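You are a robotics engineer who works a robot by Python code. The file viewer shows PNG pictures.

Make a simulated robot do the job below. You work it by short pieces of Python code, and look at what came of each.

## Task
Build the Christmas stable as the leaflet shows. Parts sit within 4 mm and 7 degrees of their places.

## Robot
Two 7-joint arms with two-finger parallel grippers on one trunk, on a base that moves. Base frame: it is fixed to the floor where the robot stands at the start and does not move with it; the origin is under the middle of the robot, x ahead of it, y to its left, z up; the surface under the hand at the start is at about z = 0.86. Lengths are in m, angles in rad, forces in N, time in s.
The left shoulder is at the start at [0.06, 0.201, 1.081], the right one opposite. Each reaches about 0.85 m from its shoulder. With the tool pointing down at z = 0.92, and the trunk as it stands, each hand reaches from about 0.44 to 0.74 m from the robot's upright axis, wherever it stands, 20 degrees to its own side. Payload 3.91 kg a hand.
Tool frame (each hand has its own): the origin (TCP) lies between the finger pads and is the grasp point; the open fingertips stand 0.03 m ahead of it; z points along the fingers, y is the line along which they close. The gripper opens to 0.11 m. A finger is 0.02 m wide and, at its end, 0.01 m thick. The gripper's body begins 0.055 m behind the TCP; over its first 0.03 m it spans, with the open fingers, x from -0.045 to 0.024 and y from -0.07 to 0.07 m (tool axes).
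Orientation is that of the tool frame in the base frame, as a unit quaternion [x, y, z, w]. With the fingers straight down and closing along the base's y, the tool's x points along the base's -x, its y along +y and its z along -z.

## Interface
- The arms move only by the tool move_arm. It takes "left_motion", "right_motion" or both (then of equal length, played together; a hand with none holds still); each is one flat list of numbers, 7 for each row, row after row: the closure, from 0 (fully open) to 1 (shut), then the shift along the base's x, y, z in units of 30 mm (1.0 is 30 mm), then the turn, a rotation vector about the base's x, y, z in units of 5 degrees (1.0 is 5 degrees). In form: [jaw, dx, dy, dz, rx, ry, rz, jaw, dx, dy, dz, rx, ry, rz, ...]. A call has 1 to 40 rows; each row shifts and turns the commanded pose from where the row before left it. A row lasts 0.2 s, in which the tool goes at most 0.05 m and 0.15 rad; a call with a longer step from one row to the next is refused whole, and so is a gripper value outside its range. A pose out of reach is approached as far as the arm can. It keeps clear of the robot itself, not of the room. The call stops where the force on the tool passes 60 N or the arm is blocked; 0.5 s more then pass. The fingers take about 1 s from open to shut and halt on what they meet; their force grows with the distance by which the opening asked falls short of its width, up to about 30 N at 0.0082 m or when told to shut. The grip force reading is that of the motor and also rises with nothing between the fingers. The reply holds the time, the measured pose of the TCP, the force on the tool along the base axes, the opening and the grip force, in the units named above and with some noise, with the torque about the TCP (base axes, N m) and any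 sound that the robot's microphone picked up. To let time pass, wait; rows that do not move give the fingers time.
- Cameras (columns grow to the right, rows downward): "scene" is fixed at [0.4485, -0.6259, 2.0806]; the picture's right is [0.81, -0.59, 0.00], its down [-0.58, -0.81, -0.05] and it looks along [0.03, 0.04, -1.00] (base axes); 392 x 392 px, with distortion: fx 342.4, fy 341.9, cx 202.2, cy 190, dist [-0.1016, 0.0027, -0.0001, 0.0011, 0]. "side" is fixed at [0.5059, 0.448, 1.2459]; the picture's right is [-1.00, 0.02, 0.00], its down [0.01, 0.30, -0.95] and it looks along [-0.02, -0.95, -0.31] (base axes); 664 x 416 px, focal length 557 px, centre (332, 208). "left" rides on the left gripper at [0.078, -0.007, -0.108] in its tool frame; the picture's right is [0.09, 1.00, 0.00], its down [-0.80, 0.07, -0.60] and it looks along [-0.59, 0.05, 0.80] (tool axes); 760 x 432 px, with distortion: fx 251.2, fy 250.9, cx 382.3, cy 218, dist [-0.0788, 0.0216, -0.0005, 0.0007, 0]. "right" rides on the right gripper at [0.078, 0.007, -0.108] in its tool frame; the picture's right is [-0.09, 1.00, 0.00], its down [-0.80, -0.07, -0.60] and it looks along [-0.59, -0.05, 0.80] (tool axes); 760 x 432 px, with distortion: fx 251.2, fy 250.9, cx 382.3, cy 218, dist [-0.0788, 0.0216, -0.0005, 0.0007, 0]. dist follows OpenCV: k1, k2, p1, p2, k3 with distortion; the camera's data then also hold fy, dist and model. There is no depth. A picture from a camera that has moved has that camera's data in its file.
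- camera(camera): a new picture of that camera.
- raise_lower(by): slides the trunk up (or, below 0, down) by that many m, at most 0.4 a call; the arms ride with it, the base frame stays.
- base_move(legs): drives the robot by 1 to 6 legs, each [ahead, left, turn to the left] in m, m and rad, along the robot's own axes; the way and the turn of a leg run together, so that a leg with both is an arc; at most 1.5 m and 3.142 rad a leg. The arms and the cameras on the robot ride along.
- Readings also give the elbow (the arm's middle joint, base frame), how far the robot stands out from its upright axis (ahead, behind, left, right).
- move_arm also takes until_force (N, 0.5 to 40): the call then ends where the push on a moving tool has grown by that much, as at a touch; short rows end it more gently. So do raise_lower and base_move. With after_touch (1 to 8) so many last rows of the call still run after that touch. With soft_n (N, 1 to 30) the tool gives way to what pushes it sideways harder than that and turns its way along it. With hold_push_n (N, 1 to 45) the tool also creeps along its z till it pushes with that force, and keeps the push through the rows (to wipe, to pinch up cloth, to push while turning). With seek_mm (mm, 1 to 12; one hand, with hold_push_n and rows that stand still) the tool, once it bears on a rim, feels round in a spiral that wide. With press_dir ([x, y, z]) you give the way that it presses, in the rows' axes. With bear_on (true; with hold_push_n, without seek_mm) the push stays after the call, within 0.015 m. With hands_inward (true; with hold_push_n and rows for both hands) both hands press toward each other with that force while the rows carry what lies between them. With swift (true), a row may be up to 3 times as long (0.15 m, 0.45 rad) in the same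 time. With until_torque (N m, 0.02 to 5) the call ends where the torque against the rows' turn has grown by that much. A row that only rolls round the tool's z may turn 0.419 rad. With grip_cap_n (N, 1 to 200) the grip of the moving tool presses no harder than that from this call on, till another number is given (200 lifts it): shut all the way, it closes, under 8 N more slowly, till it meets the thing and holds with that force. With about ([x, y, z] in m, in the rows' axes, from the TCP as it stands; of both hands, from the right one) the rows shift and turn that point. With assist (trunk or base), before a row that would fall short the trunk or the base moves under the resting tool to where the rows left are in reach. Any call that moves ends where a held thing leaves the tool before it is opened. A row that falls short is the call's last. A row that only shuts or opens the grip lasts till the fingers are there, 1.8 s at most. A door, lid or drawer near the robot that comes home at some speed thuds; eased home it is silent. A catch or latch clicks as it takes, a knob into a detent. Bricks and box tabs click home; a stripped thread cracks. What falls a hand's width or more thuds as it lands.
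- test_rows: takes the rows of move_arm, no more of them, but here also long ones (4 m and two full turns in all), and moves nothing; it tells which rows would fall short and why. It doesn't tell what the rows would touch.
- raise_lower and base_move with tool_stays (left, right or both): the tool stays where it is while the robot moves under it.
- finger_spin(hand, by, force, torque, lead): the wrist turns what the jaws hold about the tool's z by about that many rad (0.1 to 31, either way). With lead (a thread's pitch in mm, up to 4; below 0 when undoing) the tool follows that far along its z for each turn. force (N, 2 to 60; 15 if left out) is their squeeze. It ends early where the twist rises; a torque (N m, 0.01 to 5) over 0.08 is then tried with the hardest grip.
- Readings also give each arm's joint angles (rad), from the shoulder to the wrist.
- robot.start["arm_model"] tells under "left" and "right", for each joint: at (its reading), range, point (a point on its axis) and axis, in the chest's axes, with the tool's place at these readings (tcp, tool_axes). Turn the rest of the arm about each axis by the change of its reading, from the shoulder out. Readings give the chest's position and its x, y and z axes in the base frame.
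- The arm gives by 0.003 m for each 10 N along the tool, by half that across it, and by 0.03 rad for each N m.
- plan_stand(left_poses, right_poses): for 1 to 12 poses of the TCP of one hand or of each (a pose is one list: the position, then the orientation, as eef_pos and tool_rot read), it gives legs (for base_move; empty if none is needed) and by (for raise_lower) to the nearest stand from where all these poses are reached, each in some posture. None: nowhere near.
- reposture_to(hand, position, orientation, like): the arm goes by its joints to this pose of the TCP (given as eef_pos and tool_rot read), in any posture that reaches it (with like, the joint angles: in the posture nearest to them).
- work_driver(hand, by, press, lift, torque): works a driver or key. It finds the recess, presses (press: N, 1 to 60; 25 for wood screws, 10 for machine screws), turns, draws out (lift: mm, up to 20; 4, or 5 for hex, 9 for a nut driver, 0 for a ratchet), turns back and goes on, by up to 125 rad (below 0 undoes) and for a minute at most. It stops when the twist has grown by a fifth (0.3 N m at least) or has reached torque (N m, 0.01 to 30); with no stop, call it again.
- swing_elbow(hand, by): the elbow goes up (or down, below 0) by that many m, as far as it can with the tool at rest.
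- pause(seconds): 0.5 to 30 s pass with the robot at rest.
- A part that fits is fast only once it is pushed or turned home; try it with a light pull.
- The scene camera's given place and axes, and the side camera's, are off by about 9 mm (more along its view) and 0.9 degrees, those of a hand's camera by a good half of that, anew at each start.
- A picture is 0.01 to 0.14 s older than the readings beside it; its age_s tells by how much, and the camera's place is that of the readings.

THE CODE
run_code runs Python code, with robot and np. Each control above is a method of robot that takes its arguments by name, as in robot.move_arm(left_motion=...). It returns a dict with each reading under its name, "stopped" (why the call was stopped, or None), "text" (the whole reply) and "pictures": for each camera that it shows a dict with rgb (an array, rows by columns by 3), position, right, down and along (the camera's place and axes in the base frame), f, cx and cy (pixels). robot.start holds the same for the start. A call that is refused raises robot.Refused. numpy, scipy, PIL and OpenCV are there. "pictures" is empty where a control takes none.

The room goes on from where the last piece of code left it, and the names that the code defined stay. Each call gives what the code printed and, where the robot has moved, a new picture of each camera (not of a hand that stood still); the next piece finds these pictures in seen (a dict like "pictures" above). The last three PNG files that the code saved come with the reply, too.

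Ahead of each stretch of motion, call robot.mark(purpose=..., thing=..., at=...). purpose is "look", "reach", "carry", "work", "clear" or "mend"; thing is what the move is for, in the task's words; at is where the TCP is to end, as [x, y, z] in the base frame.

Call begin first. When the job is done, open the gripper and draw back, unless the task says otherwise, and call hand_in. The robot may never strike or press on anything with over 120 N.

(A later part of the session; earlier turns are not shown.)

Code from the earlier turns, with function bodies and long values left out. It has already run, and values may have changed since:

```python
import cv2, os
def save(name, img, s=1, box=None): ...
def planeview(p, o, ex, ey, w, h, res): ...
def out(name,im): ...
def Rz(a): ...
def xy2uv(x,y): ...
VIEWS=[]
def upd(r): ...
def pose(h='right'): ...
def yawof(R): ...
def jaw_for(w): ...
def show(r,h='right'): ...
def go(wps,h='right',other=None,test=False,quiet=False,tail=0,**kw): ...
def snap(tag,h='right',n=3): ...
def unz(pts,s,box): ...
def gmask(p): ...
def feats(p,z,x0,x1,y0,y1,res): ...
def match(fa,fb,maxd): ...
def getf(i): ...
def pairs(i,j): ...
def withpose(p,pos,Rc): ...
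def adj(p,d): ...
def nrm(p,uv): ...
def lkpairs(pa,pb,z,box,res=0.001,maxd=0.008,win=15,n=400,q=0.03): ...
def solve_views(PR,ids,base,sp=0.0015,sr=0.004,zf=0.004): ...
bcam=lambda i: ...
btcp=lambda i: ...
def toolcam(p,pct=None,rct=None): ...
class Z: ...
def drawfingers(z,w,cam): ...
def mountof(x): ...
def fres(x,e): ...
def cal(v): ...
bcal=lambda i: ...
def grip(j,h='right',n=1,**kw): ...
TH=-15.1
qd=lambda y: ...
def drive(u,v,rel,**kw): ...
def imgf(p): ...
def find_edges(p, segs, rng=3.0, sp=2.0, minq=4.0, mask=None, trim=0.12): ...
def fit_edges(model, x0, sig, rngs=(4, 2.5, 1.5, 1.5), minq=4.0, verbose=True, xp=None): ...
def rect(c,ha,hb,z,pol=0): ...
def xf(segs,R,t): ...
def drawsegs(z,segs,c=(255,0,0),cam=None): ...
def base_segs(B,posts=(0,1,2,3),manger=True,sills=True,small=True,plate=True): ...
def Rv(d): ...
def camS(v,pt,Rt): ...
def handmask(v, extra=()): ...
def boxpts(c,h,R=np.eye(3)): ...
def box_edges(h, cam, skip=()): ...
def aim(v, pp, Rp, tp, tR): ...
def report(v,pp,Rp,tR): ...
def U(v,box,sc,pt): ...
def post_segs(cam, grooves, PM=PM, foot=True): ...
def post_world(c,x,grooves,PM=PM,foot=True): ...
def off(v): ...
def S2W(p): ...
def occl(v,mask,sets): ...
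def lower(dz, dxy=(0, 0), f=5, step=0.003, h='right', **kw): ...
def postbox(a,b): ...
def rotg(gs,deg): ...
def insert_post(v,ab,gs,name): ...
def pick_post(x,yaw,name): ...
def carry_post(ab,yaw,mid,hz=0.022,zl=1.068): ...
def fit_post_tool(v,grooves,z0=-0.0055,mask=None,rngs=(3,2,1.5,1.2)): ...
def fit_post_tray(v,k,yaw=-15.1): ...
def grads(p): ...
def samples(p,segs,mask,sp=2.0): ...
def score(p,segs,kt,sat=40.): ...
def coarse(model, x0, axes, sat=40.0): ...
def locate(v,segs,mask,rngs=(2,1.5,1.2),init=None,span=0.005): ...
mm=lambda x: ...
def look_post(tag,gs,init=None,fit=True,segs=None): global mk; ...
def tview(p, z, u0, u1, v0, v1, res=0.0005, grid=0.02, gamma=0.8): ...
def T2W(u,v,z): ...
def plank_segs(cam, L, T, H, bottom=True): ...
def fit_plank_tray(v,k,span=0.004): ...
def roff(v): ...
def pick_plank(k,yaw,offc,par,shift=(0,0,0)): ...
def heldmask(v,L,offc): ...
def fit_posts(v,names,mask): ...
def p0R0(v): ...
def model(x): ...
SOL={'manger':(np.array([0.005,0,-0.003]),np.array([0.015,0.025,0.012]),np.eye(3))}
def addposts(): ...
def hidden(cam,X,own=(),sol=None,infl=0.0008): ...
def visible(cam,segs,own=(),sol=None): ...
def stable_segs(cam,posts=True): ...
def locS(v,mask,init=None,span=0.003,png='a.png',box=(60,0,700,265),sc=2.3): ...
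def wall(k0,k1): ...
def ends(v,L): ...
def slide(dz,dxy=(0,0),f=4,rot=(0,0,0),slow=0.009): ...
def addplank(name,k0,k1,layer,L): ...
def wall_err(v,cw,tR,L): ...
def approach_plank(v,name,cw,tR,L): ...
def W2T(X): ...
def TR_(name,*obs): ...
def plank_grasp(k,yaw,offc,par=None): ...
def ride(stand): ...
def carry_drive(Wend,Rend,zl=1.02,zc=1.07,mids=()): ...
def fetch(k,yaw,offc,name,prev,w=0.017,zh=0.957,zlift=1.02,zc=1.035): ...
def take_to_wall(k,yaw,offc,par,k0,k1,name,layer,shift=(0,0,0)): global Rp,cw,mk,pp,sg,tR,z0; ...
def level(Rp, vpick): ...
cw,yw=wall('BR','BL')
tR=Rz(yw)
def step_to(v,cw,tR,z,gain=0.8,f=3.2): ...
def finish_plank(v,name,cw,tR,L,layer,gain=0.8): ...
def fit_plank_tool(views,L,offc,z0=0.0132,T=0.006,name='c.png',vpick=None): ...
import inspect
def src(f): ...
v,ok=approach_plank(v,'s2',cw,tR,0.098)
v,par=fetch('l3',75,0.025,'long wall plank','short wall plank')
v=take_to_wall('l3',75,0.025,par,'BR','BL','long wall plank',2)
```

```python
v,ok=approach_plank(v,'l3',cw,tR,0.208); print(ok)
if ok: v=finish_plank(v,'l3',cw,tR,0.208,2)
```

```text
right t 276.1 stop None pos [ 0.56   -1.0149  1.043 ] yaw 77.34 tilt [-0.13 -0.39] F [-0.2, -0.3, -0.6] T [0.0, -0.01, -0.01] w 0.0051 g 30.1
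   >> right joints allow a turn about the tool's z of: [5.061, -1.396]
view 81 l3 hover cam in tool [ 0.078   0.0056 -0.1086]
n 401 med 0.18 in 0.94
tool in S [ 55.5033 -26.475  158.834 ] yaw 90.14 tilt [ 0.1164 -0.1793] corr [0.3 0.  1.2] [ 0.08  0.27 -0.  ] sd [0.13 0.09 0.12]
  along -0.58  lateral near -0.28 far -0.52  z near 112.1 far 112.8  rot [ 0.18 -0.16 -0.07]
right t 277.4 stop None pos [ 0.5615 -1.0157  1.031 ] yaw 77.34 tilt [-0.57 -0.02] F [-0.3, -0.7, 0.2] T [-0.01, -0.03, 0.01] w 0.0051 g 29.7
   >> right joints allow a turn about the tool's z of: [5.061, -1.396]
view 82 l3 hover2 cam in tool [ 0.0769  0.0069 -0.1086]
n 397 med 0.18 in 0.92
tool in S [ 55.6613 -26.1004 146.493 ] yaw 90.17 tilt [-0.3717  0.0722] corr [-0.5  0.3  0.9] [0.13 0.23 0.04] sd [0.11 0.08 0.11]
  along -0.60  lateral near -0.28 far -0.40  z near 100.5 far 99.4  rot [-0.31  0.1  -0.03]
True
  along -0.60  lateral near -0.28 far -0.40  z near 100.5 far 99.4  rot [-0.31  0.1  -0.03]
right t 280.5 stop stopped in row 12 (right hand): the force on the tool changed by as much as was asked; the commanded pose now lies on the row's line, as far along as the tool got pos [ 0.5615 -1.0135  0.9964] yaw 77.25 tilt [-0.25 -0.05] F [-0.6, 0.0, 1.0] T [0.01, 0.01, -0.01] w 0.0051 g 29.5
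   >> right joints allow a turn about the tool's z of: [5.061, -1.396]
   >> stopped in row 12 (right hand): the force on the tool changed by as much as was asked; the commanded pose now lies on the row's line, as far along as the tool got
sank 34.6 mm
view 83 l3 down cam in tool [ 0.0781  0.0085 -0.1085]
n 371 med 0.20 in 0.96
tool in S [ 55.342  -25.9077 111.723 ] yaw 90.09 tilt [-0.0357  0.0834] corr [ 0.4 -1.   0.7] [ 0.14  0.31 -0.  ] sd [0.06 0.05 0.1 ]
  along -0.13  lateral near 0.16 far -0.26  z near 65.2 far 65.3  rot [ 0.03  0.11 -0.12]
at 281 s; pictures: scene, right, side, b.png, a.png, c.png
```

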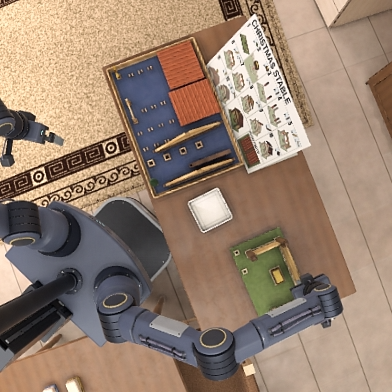

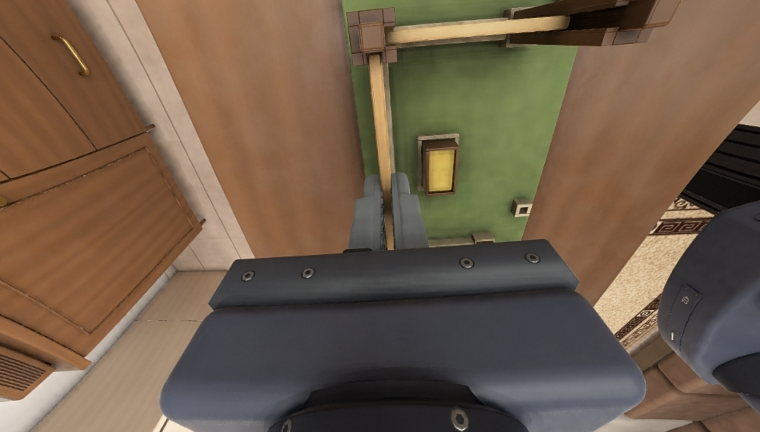

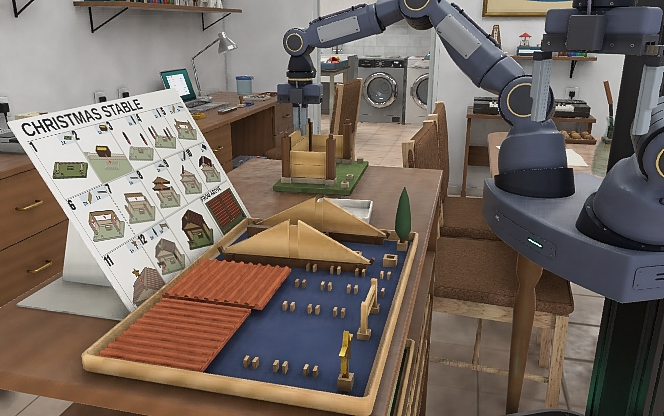

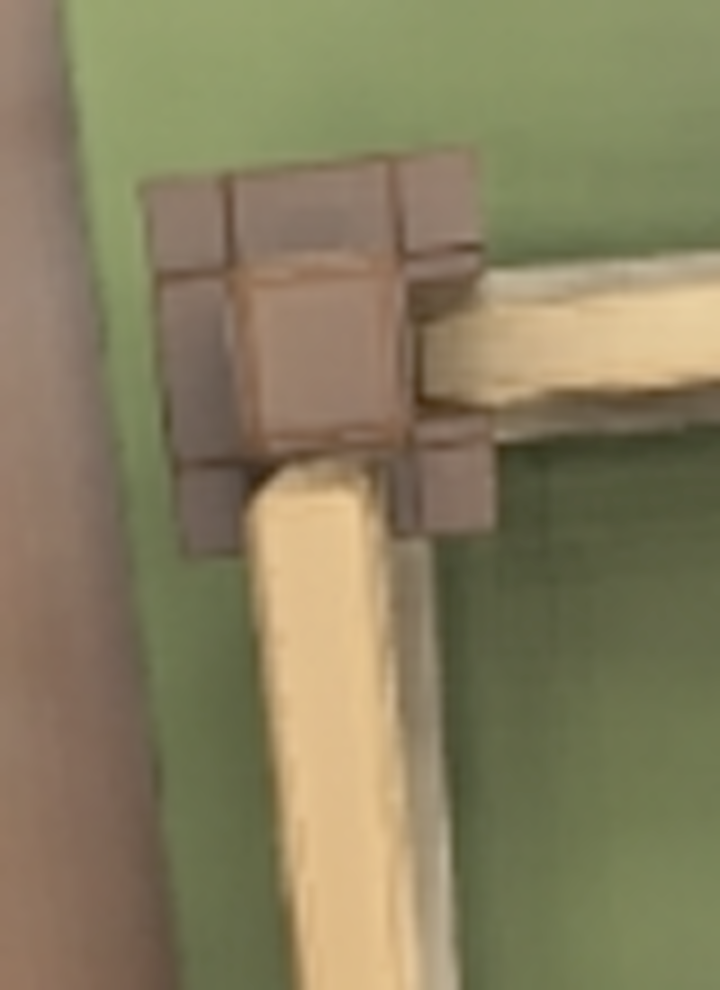

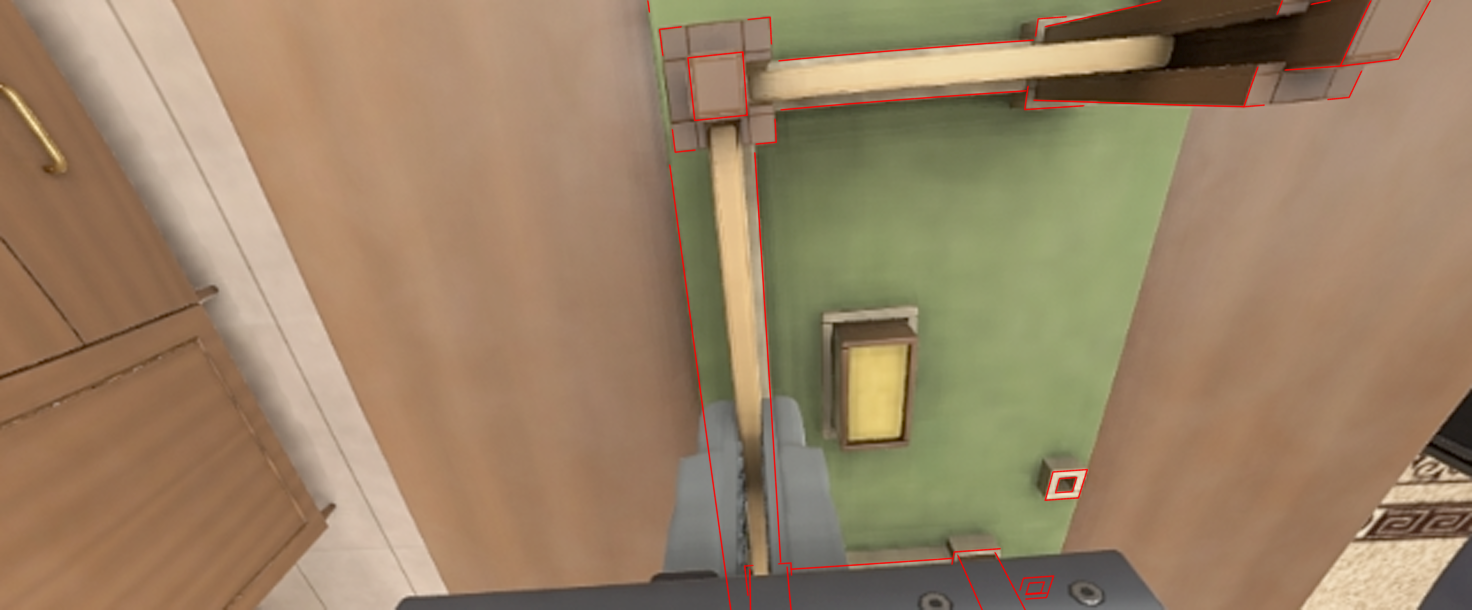

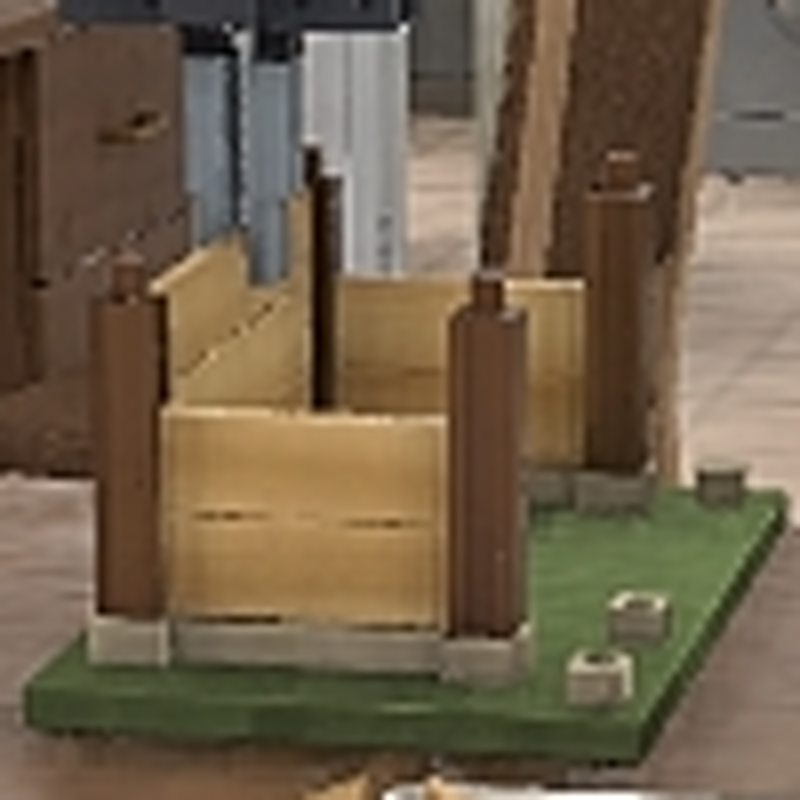

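```python
addplank('wb2','BR','BL',2,0.208)
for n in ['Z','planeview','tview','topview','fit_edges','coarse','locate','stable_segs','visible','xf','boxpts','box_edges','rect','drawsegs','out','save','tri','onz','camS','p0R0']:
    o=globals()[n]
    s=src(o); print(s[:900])
for i,q in enumerate(VIEWS):
    print(i,q['tag'],q.get('hand'),np.round(W2T(q['position']),3),round(yawof(q['R'])) if 'R' in q else '', end=' | ')
```

```text
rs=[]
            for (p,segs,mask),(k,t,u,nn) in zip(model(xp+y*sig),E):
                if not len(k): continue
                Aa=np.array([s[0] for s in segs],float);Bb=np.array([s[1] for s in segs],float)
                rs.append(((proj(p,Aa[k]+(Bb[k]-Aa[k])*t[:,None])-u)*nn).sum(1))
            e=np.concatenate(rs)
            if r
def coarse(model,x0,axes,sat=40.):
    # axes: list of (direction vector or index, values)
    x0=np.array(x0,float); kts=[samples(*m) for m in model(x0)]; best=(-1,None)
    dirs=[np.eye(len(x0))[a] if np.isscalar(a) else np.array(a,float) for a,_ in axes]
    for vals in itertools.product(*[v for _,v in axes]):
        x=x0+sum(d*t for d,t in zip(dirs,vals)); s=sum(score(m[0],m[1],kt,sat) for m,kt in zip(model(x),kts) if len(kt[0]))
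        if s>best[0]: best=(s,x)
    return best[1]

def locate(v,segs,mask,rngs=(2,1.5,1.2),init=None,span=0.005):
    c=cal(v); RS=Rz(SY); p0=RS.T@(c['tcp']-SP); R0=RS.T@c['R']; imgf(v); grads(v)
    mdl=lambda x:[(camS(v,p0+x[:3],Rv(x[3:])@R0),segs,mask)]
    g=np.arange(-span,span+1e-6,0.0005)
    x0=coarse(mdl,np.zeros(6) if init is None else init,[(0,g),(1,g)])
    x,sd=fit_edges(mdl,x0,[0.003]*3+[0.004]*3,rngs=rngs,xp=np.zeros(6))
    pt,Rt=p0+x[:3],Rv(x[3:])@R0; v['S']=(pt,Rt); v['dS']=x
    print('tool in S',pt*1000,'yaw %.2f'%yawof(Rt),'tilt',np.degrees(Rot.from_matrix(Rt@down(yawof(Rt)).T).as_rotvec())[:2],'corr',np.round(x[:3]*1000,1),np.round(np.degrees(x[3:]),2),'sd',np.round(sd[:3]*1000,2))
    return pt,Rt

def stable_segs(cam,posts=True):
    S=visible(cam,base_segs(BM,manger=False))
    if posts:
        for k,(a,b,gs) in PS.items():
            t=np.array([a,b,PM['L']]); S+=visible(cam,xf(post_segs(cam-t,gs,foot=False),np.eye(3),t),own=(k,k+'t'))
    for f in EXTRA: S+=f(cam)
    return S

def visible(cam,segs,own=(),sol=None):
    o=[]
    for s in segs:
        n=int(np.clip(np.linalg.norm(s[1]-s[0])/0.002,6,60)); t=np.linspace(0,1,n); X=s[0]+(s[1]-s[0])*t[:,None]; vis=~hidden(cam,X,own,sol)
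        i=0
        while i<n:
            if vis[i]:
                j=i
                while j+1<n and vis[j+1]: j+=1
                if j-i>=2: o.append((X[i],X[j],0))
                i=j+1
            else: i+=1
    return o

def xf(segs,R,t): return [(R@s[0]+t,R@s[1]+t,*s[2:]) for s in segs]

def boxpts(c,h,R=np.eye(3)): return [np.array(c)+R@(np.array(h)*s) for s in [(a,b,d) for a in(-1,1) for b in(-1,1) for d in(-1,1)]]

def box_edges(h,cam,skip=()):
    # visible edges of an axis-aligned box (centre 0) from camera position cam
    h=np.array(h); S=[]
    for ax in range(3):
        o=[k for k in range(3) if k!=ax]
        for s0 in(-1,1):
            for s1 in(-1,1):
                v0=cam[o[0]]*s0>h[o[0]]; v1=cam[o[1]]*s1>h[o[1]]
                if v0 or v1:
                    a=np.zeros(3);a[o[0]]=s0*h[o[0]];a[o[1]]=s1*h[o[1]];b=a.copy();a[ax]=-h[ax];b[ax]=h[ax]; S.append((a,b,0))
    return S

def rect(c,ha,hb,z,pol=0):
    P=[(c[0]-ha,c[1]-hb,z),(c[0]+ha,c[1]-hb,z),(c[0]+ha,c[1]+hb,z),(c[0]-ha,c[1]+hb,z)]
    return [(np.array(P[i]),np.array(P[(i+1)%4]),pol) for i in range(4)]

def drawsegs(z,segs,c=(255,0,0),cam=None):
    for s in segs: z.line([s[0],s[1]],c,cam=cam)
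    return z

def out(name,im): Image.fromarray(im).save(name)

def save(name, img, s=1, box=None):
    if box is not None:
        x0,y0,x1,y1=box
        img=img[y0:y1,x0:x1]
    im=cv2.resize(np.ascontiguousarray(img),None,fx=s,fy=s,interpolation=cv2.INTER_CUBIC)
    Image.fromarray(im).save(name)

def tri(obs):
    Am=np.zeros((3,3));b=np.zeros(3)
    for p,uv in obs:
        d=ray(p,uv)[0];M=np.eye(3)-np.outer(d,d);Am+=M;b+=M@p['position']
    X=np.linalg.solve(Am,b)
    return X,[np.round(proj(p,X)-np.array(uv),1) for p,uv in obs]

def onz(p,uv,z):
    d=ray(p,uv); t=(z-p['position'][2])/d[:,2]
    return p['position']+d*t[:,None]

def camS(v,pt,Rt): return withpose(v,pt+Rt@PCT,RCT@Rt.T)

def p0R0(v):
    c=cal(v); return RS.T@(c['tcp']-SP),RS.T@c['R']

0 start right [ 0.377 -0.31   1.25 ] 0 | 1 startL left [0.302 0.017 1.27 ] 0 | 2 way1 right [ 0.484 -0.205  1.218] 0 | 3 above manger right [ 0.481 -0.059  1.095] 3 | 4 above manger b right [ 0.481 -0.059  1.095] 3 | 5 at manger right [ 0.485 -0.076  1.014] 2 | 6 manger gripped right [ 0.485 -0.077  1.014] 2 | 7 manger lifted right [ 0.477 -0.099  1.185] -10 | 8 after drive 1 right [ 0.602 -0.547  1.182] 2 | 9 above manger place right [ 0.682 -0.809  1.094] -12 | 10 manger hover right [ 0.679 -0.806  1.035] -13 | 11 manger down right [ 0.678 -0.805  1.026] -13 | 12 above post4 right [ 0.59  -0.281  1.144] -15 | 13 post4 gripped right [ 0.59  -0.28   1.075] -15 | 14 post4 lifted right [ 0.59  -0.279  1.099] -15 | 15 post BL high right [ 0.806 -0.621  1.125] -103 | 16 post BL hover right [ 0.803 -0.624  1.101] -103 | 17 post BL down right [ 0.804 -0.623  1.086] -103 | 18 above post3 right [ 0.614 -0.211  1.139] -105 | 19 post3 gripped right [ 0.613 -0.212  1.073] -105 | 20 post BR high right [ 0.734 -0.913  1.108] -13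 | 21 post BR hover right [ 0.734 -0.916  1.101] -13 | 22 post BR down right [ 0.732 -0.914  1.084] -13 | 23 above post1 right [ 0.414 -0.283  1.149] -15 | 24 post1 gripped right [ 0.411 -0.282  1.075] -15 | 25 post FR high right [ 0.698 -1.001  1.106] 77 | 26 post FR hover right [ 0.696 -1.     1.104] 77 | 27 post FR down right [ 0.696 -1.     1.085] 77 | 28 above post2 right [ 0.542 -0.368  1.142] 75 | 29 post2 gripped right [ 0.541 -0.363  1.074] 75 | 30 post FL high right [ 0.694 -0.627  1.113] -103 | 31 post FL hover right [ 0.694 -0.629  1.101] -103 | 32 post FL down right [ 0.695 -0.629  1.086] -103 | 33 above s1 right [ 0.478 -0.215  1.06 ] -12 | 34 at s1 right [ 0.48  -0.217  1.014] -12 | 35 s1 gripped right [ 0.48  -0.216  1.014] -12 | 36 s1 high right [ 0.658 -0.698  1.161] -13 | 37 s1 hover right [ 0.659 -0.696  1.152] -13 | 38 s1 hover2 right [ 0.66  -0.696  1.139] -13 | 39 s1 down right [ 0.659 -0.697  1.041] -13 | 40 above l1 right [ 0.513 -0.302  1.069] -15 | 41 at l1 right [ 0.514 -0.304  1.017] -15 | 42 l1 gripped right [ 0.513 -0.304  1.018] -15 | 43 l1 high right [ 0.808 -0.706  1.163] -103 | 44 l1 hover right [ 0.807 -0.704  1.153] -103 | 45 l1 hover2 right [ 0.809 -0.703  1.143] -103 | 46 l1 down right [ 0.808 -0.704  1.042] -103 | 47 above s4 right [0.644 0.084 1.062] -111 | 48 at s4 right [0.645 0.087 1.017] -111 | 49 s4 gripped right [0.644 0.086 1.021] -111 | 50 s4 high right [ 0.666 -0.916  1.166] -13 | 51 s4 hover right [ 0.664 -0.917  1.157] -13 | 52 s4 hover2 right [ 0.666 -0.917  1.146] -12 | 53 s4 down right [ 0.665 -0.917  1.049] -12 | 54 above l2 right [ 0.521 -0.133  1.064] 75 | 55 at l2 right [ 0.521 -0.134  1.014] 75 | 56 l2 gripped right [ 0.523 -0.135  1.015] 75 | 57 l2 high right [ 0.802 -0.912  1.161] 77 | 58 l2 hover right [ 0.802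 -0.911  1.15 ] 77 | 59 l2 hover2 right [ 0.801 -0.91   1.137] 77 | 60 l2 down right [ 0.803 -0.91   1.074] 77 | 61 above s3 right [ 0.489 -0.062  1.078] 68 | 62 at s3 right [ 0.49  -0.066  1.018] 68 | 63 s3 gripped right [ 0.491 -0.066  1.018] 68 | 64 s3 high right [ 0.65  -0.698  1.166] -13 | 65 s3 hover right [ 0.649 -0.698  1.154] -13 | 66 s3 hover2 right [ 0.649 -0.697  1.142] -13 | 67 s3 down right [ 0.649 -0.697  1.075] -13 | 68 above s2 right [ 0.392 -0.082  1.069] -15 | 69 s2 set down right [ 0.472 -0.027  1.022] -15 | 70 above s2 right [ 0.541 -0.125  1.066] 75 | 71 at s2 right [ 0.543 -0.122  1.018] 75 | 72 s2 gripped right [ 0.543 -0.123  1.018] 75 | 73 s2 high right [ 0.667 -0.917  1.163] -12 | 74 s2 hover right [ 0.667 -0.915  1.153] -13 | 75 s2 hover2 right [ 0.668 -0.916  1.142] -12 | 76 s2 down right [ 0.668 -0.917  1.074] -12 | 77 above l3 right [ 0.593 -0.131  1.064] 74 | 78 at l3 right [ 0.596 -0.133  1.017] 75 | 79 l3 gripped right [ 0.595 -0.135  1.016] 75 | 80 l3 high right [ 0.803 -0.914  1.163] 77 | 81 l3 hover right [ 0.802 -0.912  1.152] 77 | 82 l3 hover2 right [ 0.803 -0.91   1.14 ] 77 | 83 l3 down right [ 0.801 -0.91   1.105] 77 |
at 281 s; pictures: none, as the robot has not moved
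```

```python
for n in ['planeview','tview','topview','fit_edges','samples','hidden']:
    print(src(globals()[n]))
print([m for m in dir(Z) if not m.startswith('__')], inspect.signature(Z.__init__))
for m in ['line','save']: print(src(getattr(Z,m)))
save('a.png',VIEWS[18]['rgb'],2.2,(0,0,760,330))
save('b.png',VIEWS[28]['rgb'],2.2,(0,0,760,330))
save('c.png',VIEWS[78]['rgb'],2.2,(0,0,760,330))
```

```text
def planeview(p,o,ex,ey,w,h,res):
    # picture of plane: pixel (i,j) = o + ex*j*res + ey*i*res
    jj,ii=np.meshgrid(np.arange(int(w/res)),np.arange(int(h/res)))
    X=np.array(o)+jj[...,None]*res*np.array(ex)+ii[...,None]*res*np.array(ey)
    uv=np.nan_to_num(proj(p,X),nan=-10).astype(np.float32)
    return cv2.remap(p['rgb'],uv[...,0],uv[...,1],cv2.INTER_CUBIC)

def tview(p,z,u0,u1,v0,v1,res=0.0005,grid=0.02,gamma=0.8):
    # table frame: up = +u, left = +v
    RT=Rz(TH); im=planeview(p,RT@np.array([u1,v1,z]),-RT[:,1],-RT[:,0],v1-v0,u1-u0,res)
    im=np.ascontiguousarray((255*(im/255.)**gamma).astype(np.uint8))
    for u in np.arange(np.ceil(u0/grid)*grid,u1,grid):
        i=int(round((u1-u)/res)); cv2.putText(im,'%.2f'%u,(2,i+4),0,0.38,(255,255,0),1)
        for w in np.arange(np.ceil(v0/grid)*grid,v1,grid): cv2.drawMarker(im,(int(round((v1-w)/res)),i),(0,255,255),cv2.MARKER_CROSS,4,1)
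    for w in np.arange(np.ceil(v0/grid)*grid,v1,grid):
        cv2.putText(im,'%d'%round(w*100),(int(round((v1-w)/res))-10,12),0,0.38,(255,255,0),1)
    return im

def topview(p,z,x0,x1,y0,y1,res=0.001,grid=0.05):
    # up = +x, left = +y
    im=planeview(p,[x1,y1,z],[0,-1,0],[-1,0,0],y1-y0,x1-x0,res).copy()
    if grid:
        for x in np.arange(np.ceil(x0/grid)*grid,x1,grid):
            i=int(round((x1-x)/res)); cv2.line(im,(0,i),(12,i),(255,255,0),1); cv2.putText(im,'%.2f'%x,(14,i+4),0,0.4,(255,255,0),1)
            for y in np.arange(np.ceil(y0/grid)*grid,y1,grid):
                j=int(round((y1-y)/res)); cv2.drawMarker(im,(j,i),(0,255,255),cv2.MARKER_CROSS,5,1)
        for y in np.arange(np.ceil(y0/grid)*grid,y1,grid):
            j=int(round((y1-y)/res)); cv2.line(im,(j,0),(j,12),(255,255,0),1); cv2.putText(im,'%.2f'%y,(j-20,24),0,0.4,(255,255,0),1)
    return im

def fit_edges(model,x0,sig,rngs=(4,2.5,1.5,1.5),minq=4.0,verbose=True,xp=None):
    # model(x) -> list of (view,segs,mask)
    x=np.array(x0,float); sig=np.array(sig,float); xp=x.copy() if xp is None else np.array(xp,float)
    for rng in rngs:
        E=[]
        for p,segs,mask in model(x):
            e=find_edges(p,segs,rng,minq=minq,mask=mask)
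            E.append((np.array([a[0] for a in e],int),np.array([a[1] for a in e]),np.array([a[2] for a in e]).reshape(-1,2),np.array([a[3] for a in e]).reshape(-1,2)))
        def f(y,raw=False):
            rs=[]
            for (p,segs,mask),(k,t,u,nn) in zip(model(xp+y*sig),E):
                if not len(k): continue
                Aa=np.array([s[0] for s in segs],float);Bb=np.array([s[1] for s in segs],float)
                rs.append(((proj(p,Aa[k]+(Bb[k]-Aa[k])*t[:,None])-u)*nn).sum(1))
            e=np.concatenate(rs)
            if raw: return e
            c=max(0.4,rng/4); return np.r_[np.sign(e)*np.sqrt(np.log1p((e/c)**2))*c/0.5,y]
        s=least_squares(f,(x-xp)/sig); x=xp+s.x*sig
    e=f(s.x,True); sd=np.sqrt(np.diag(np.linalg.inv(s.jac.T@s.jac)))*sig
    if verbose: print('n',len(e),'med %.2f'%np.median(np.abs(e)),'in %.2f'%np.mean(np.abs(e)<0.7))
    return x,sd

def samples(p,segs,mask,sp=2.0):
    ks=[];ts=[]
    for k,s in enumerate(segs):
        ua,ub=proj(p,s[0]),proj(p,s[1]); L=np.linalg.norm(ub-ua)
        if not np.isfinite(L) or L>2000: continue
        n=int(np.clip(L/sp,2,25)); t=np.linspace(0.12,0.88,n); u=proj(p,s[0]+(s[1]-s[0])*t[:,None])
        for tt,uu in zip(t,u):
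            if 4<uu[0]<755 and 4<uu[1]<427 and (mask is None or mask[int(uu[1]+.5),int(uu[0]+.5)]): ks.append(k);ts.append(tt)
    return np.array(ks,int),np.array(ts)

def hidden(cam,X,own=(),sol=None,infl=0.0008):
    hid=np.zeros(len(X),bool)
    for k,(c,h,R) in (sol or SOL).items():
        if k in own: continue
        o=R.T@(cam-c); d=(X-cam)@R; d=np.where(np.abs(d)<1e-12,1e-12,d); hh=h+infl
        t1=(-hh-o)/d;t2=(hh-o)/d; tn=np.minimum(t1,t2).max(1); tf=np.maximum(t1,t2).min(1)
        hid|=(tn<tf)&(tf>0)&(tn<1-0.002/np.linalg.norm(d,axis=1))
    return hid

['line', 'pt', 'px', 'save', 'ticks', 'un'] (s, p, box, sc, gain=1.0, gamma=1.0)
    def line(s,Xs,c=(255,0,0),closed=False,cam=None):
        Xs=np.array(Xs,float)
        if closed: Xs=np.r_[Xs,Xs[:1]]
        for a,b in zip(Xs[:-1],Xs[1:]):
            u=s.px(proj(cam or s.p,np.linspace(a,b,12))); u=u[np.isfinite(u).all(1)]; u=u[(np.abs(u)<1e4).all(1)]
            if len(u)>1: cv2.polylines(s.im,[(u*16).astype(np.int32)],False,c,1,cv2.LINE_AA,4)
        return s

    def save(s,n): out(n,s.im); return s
at 281 s; pictures: a.png, b.png, c.png
```

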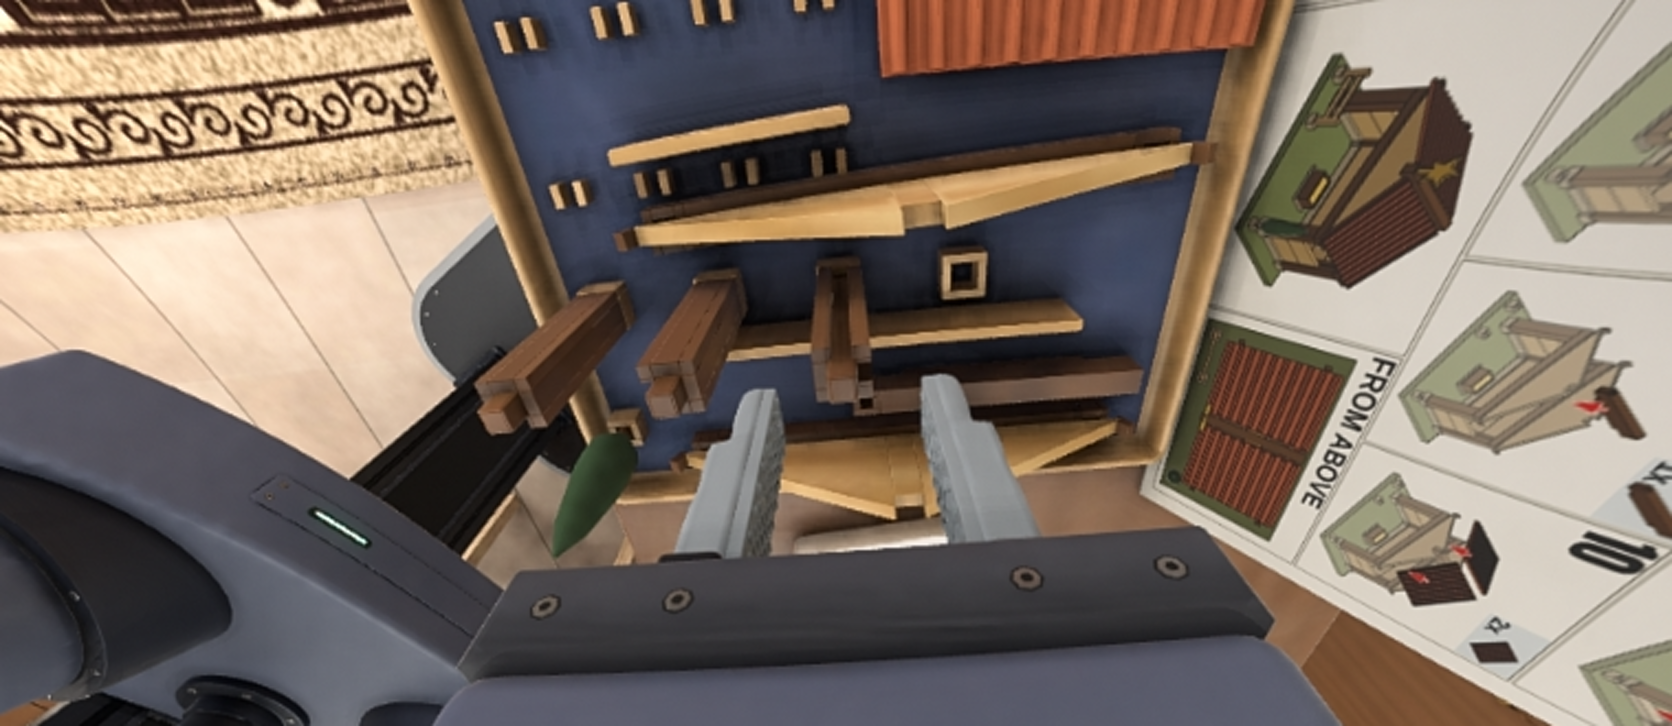

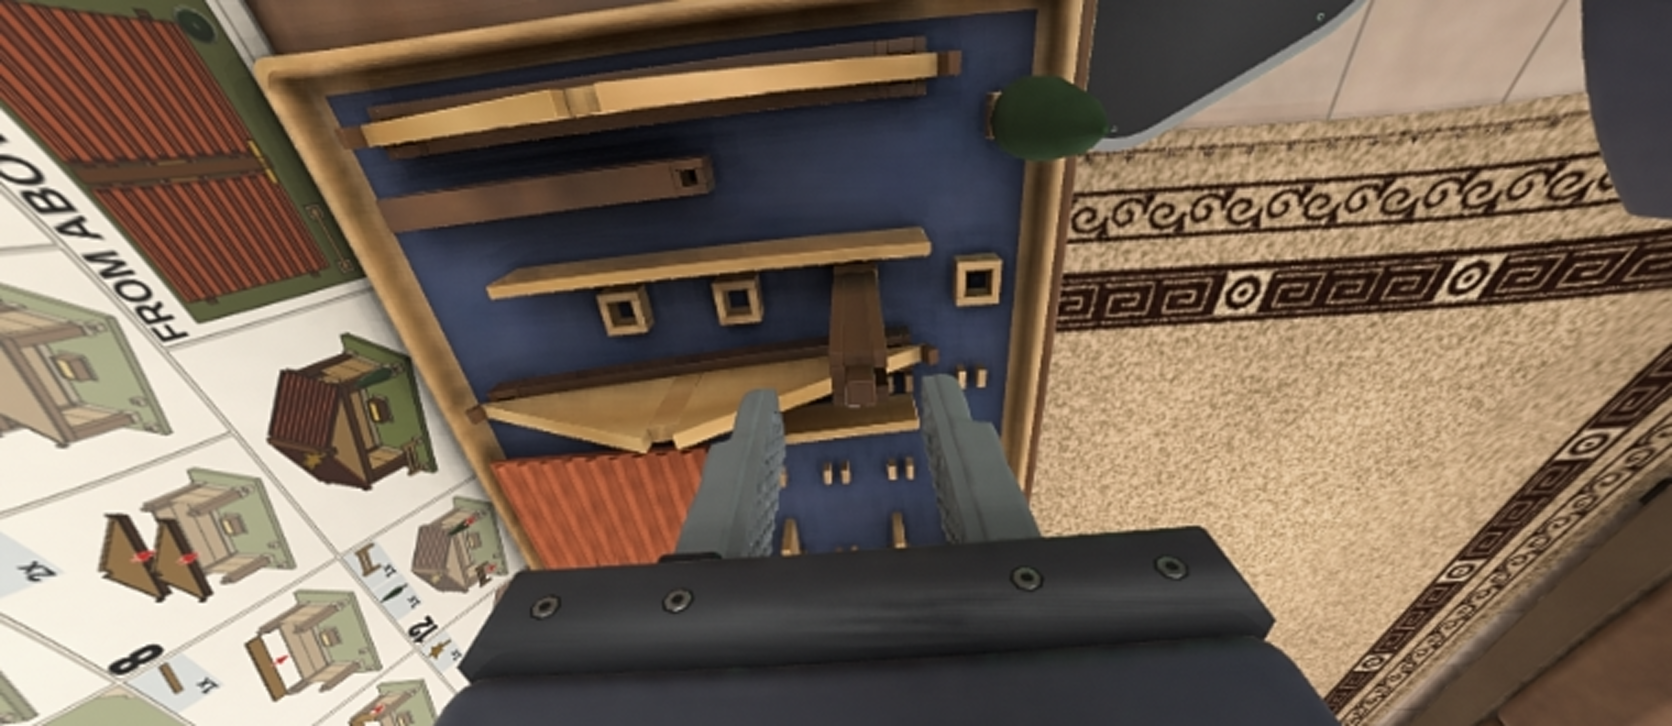

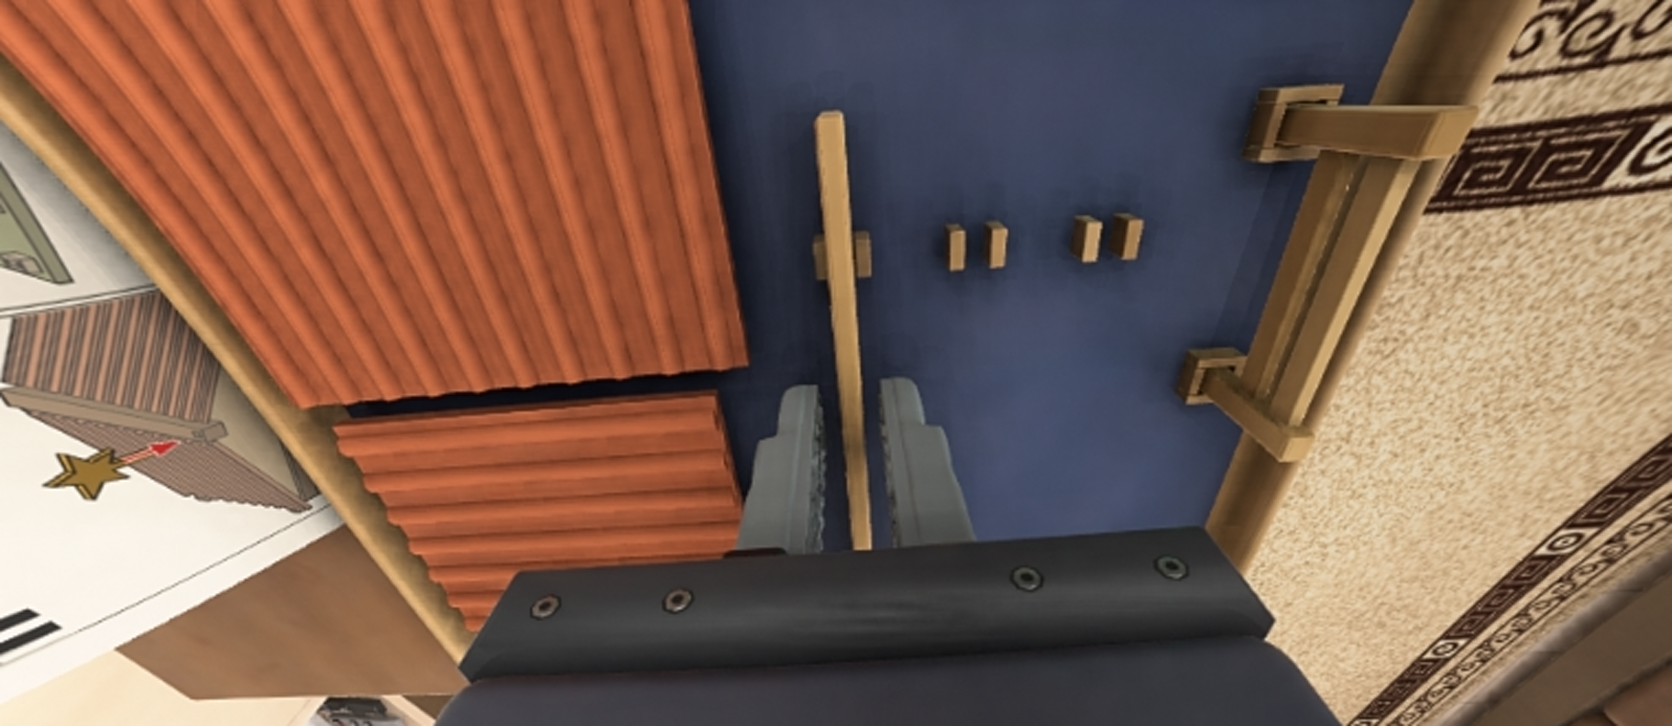

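```python
def gview(p,c,yaw,offn,x0=-0.14,x1=0.14,z0=0.85,z1=0.95,res=0.0002,gamma=0.7):
    R=Rz(TH+yaw); o=T2W(c[0],c[1],0)+R[:,1]*offn+R[:,0]*x0+[0,0,z1]
    im=planeview(p,o,R[:,0],[0,0,-1],x1-x0,z1-z0,res)
    im=np.ascontiguousarray((255*(im/255.)**gamma).astype(np.uint8))
    for x in np.arange(np.ceil(x0/0.01)*0.01,x1,0.01):
        j=int(round((x-x0)/res))
        if round(x*1000)%20==0: cv2.putText(im,'%d'%round(x*1000),(j-12,12),0,0.38,(255,255,0),1)
        for z in np.arange(np.ceil(z0/0.01)*0.01,z1,0.01): cv2.drawMarker(im,(j,int(round((z1-z)/res))),(0,255,255),cv2.MARKER_CROSS,4,1)
    for z in np.arange(np.ceil(z0/0.01)*0.01,z1,0.01): cv2.putText(im,'%d'%round(z*1000),(2,int(round((z1-z)/res))+4),0,0.38,(255,255,0),1)
    return im
G1=(0.632,-0.2425); Y1=3.0
out('a.png',np.vstack([gview(cal(VIEWS[i]),G1,Y1,0.004) for i in (54,69,77)]))
out('b.png',np.vstack([gview(cal(VIEWS[i]),G1,Y1,-0.004) for i in (28,29,41)]))
```

```text
at 281 s; pictures: a.png, b.png
```

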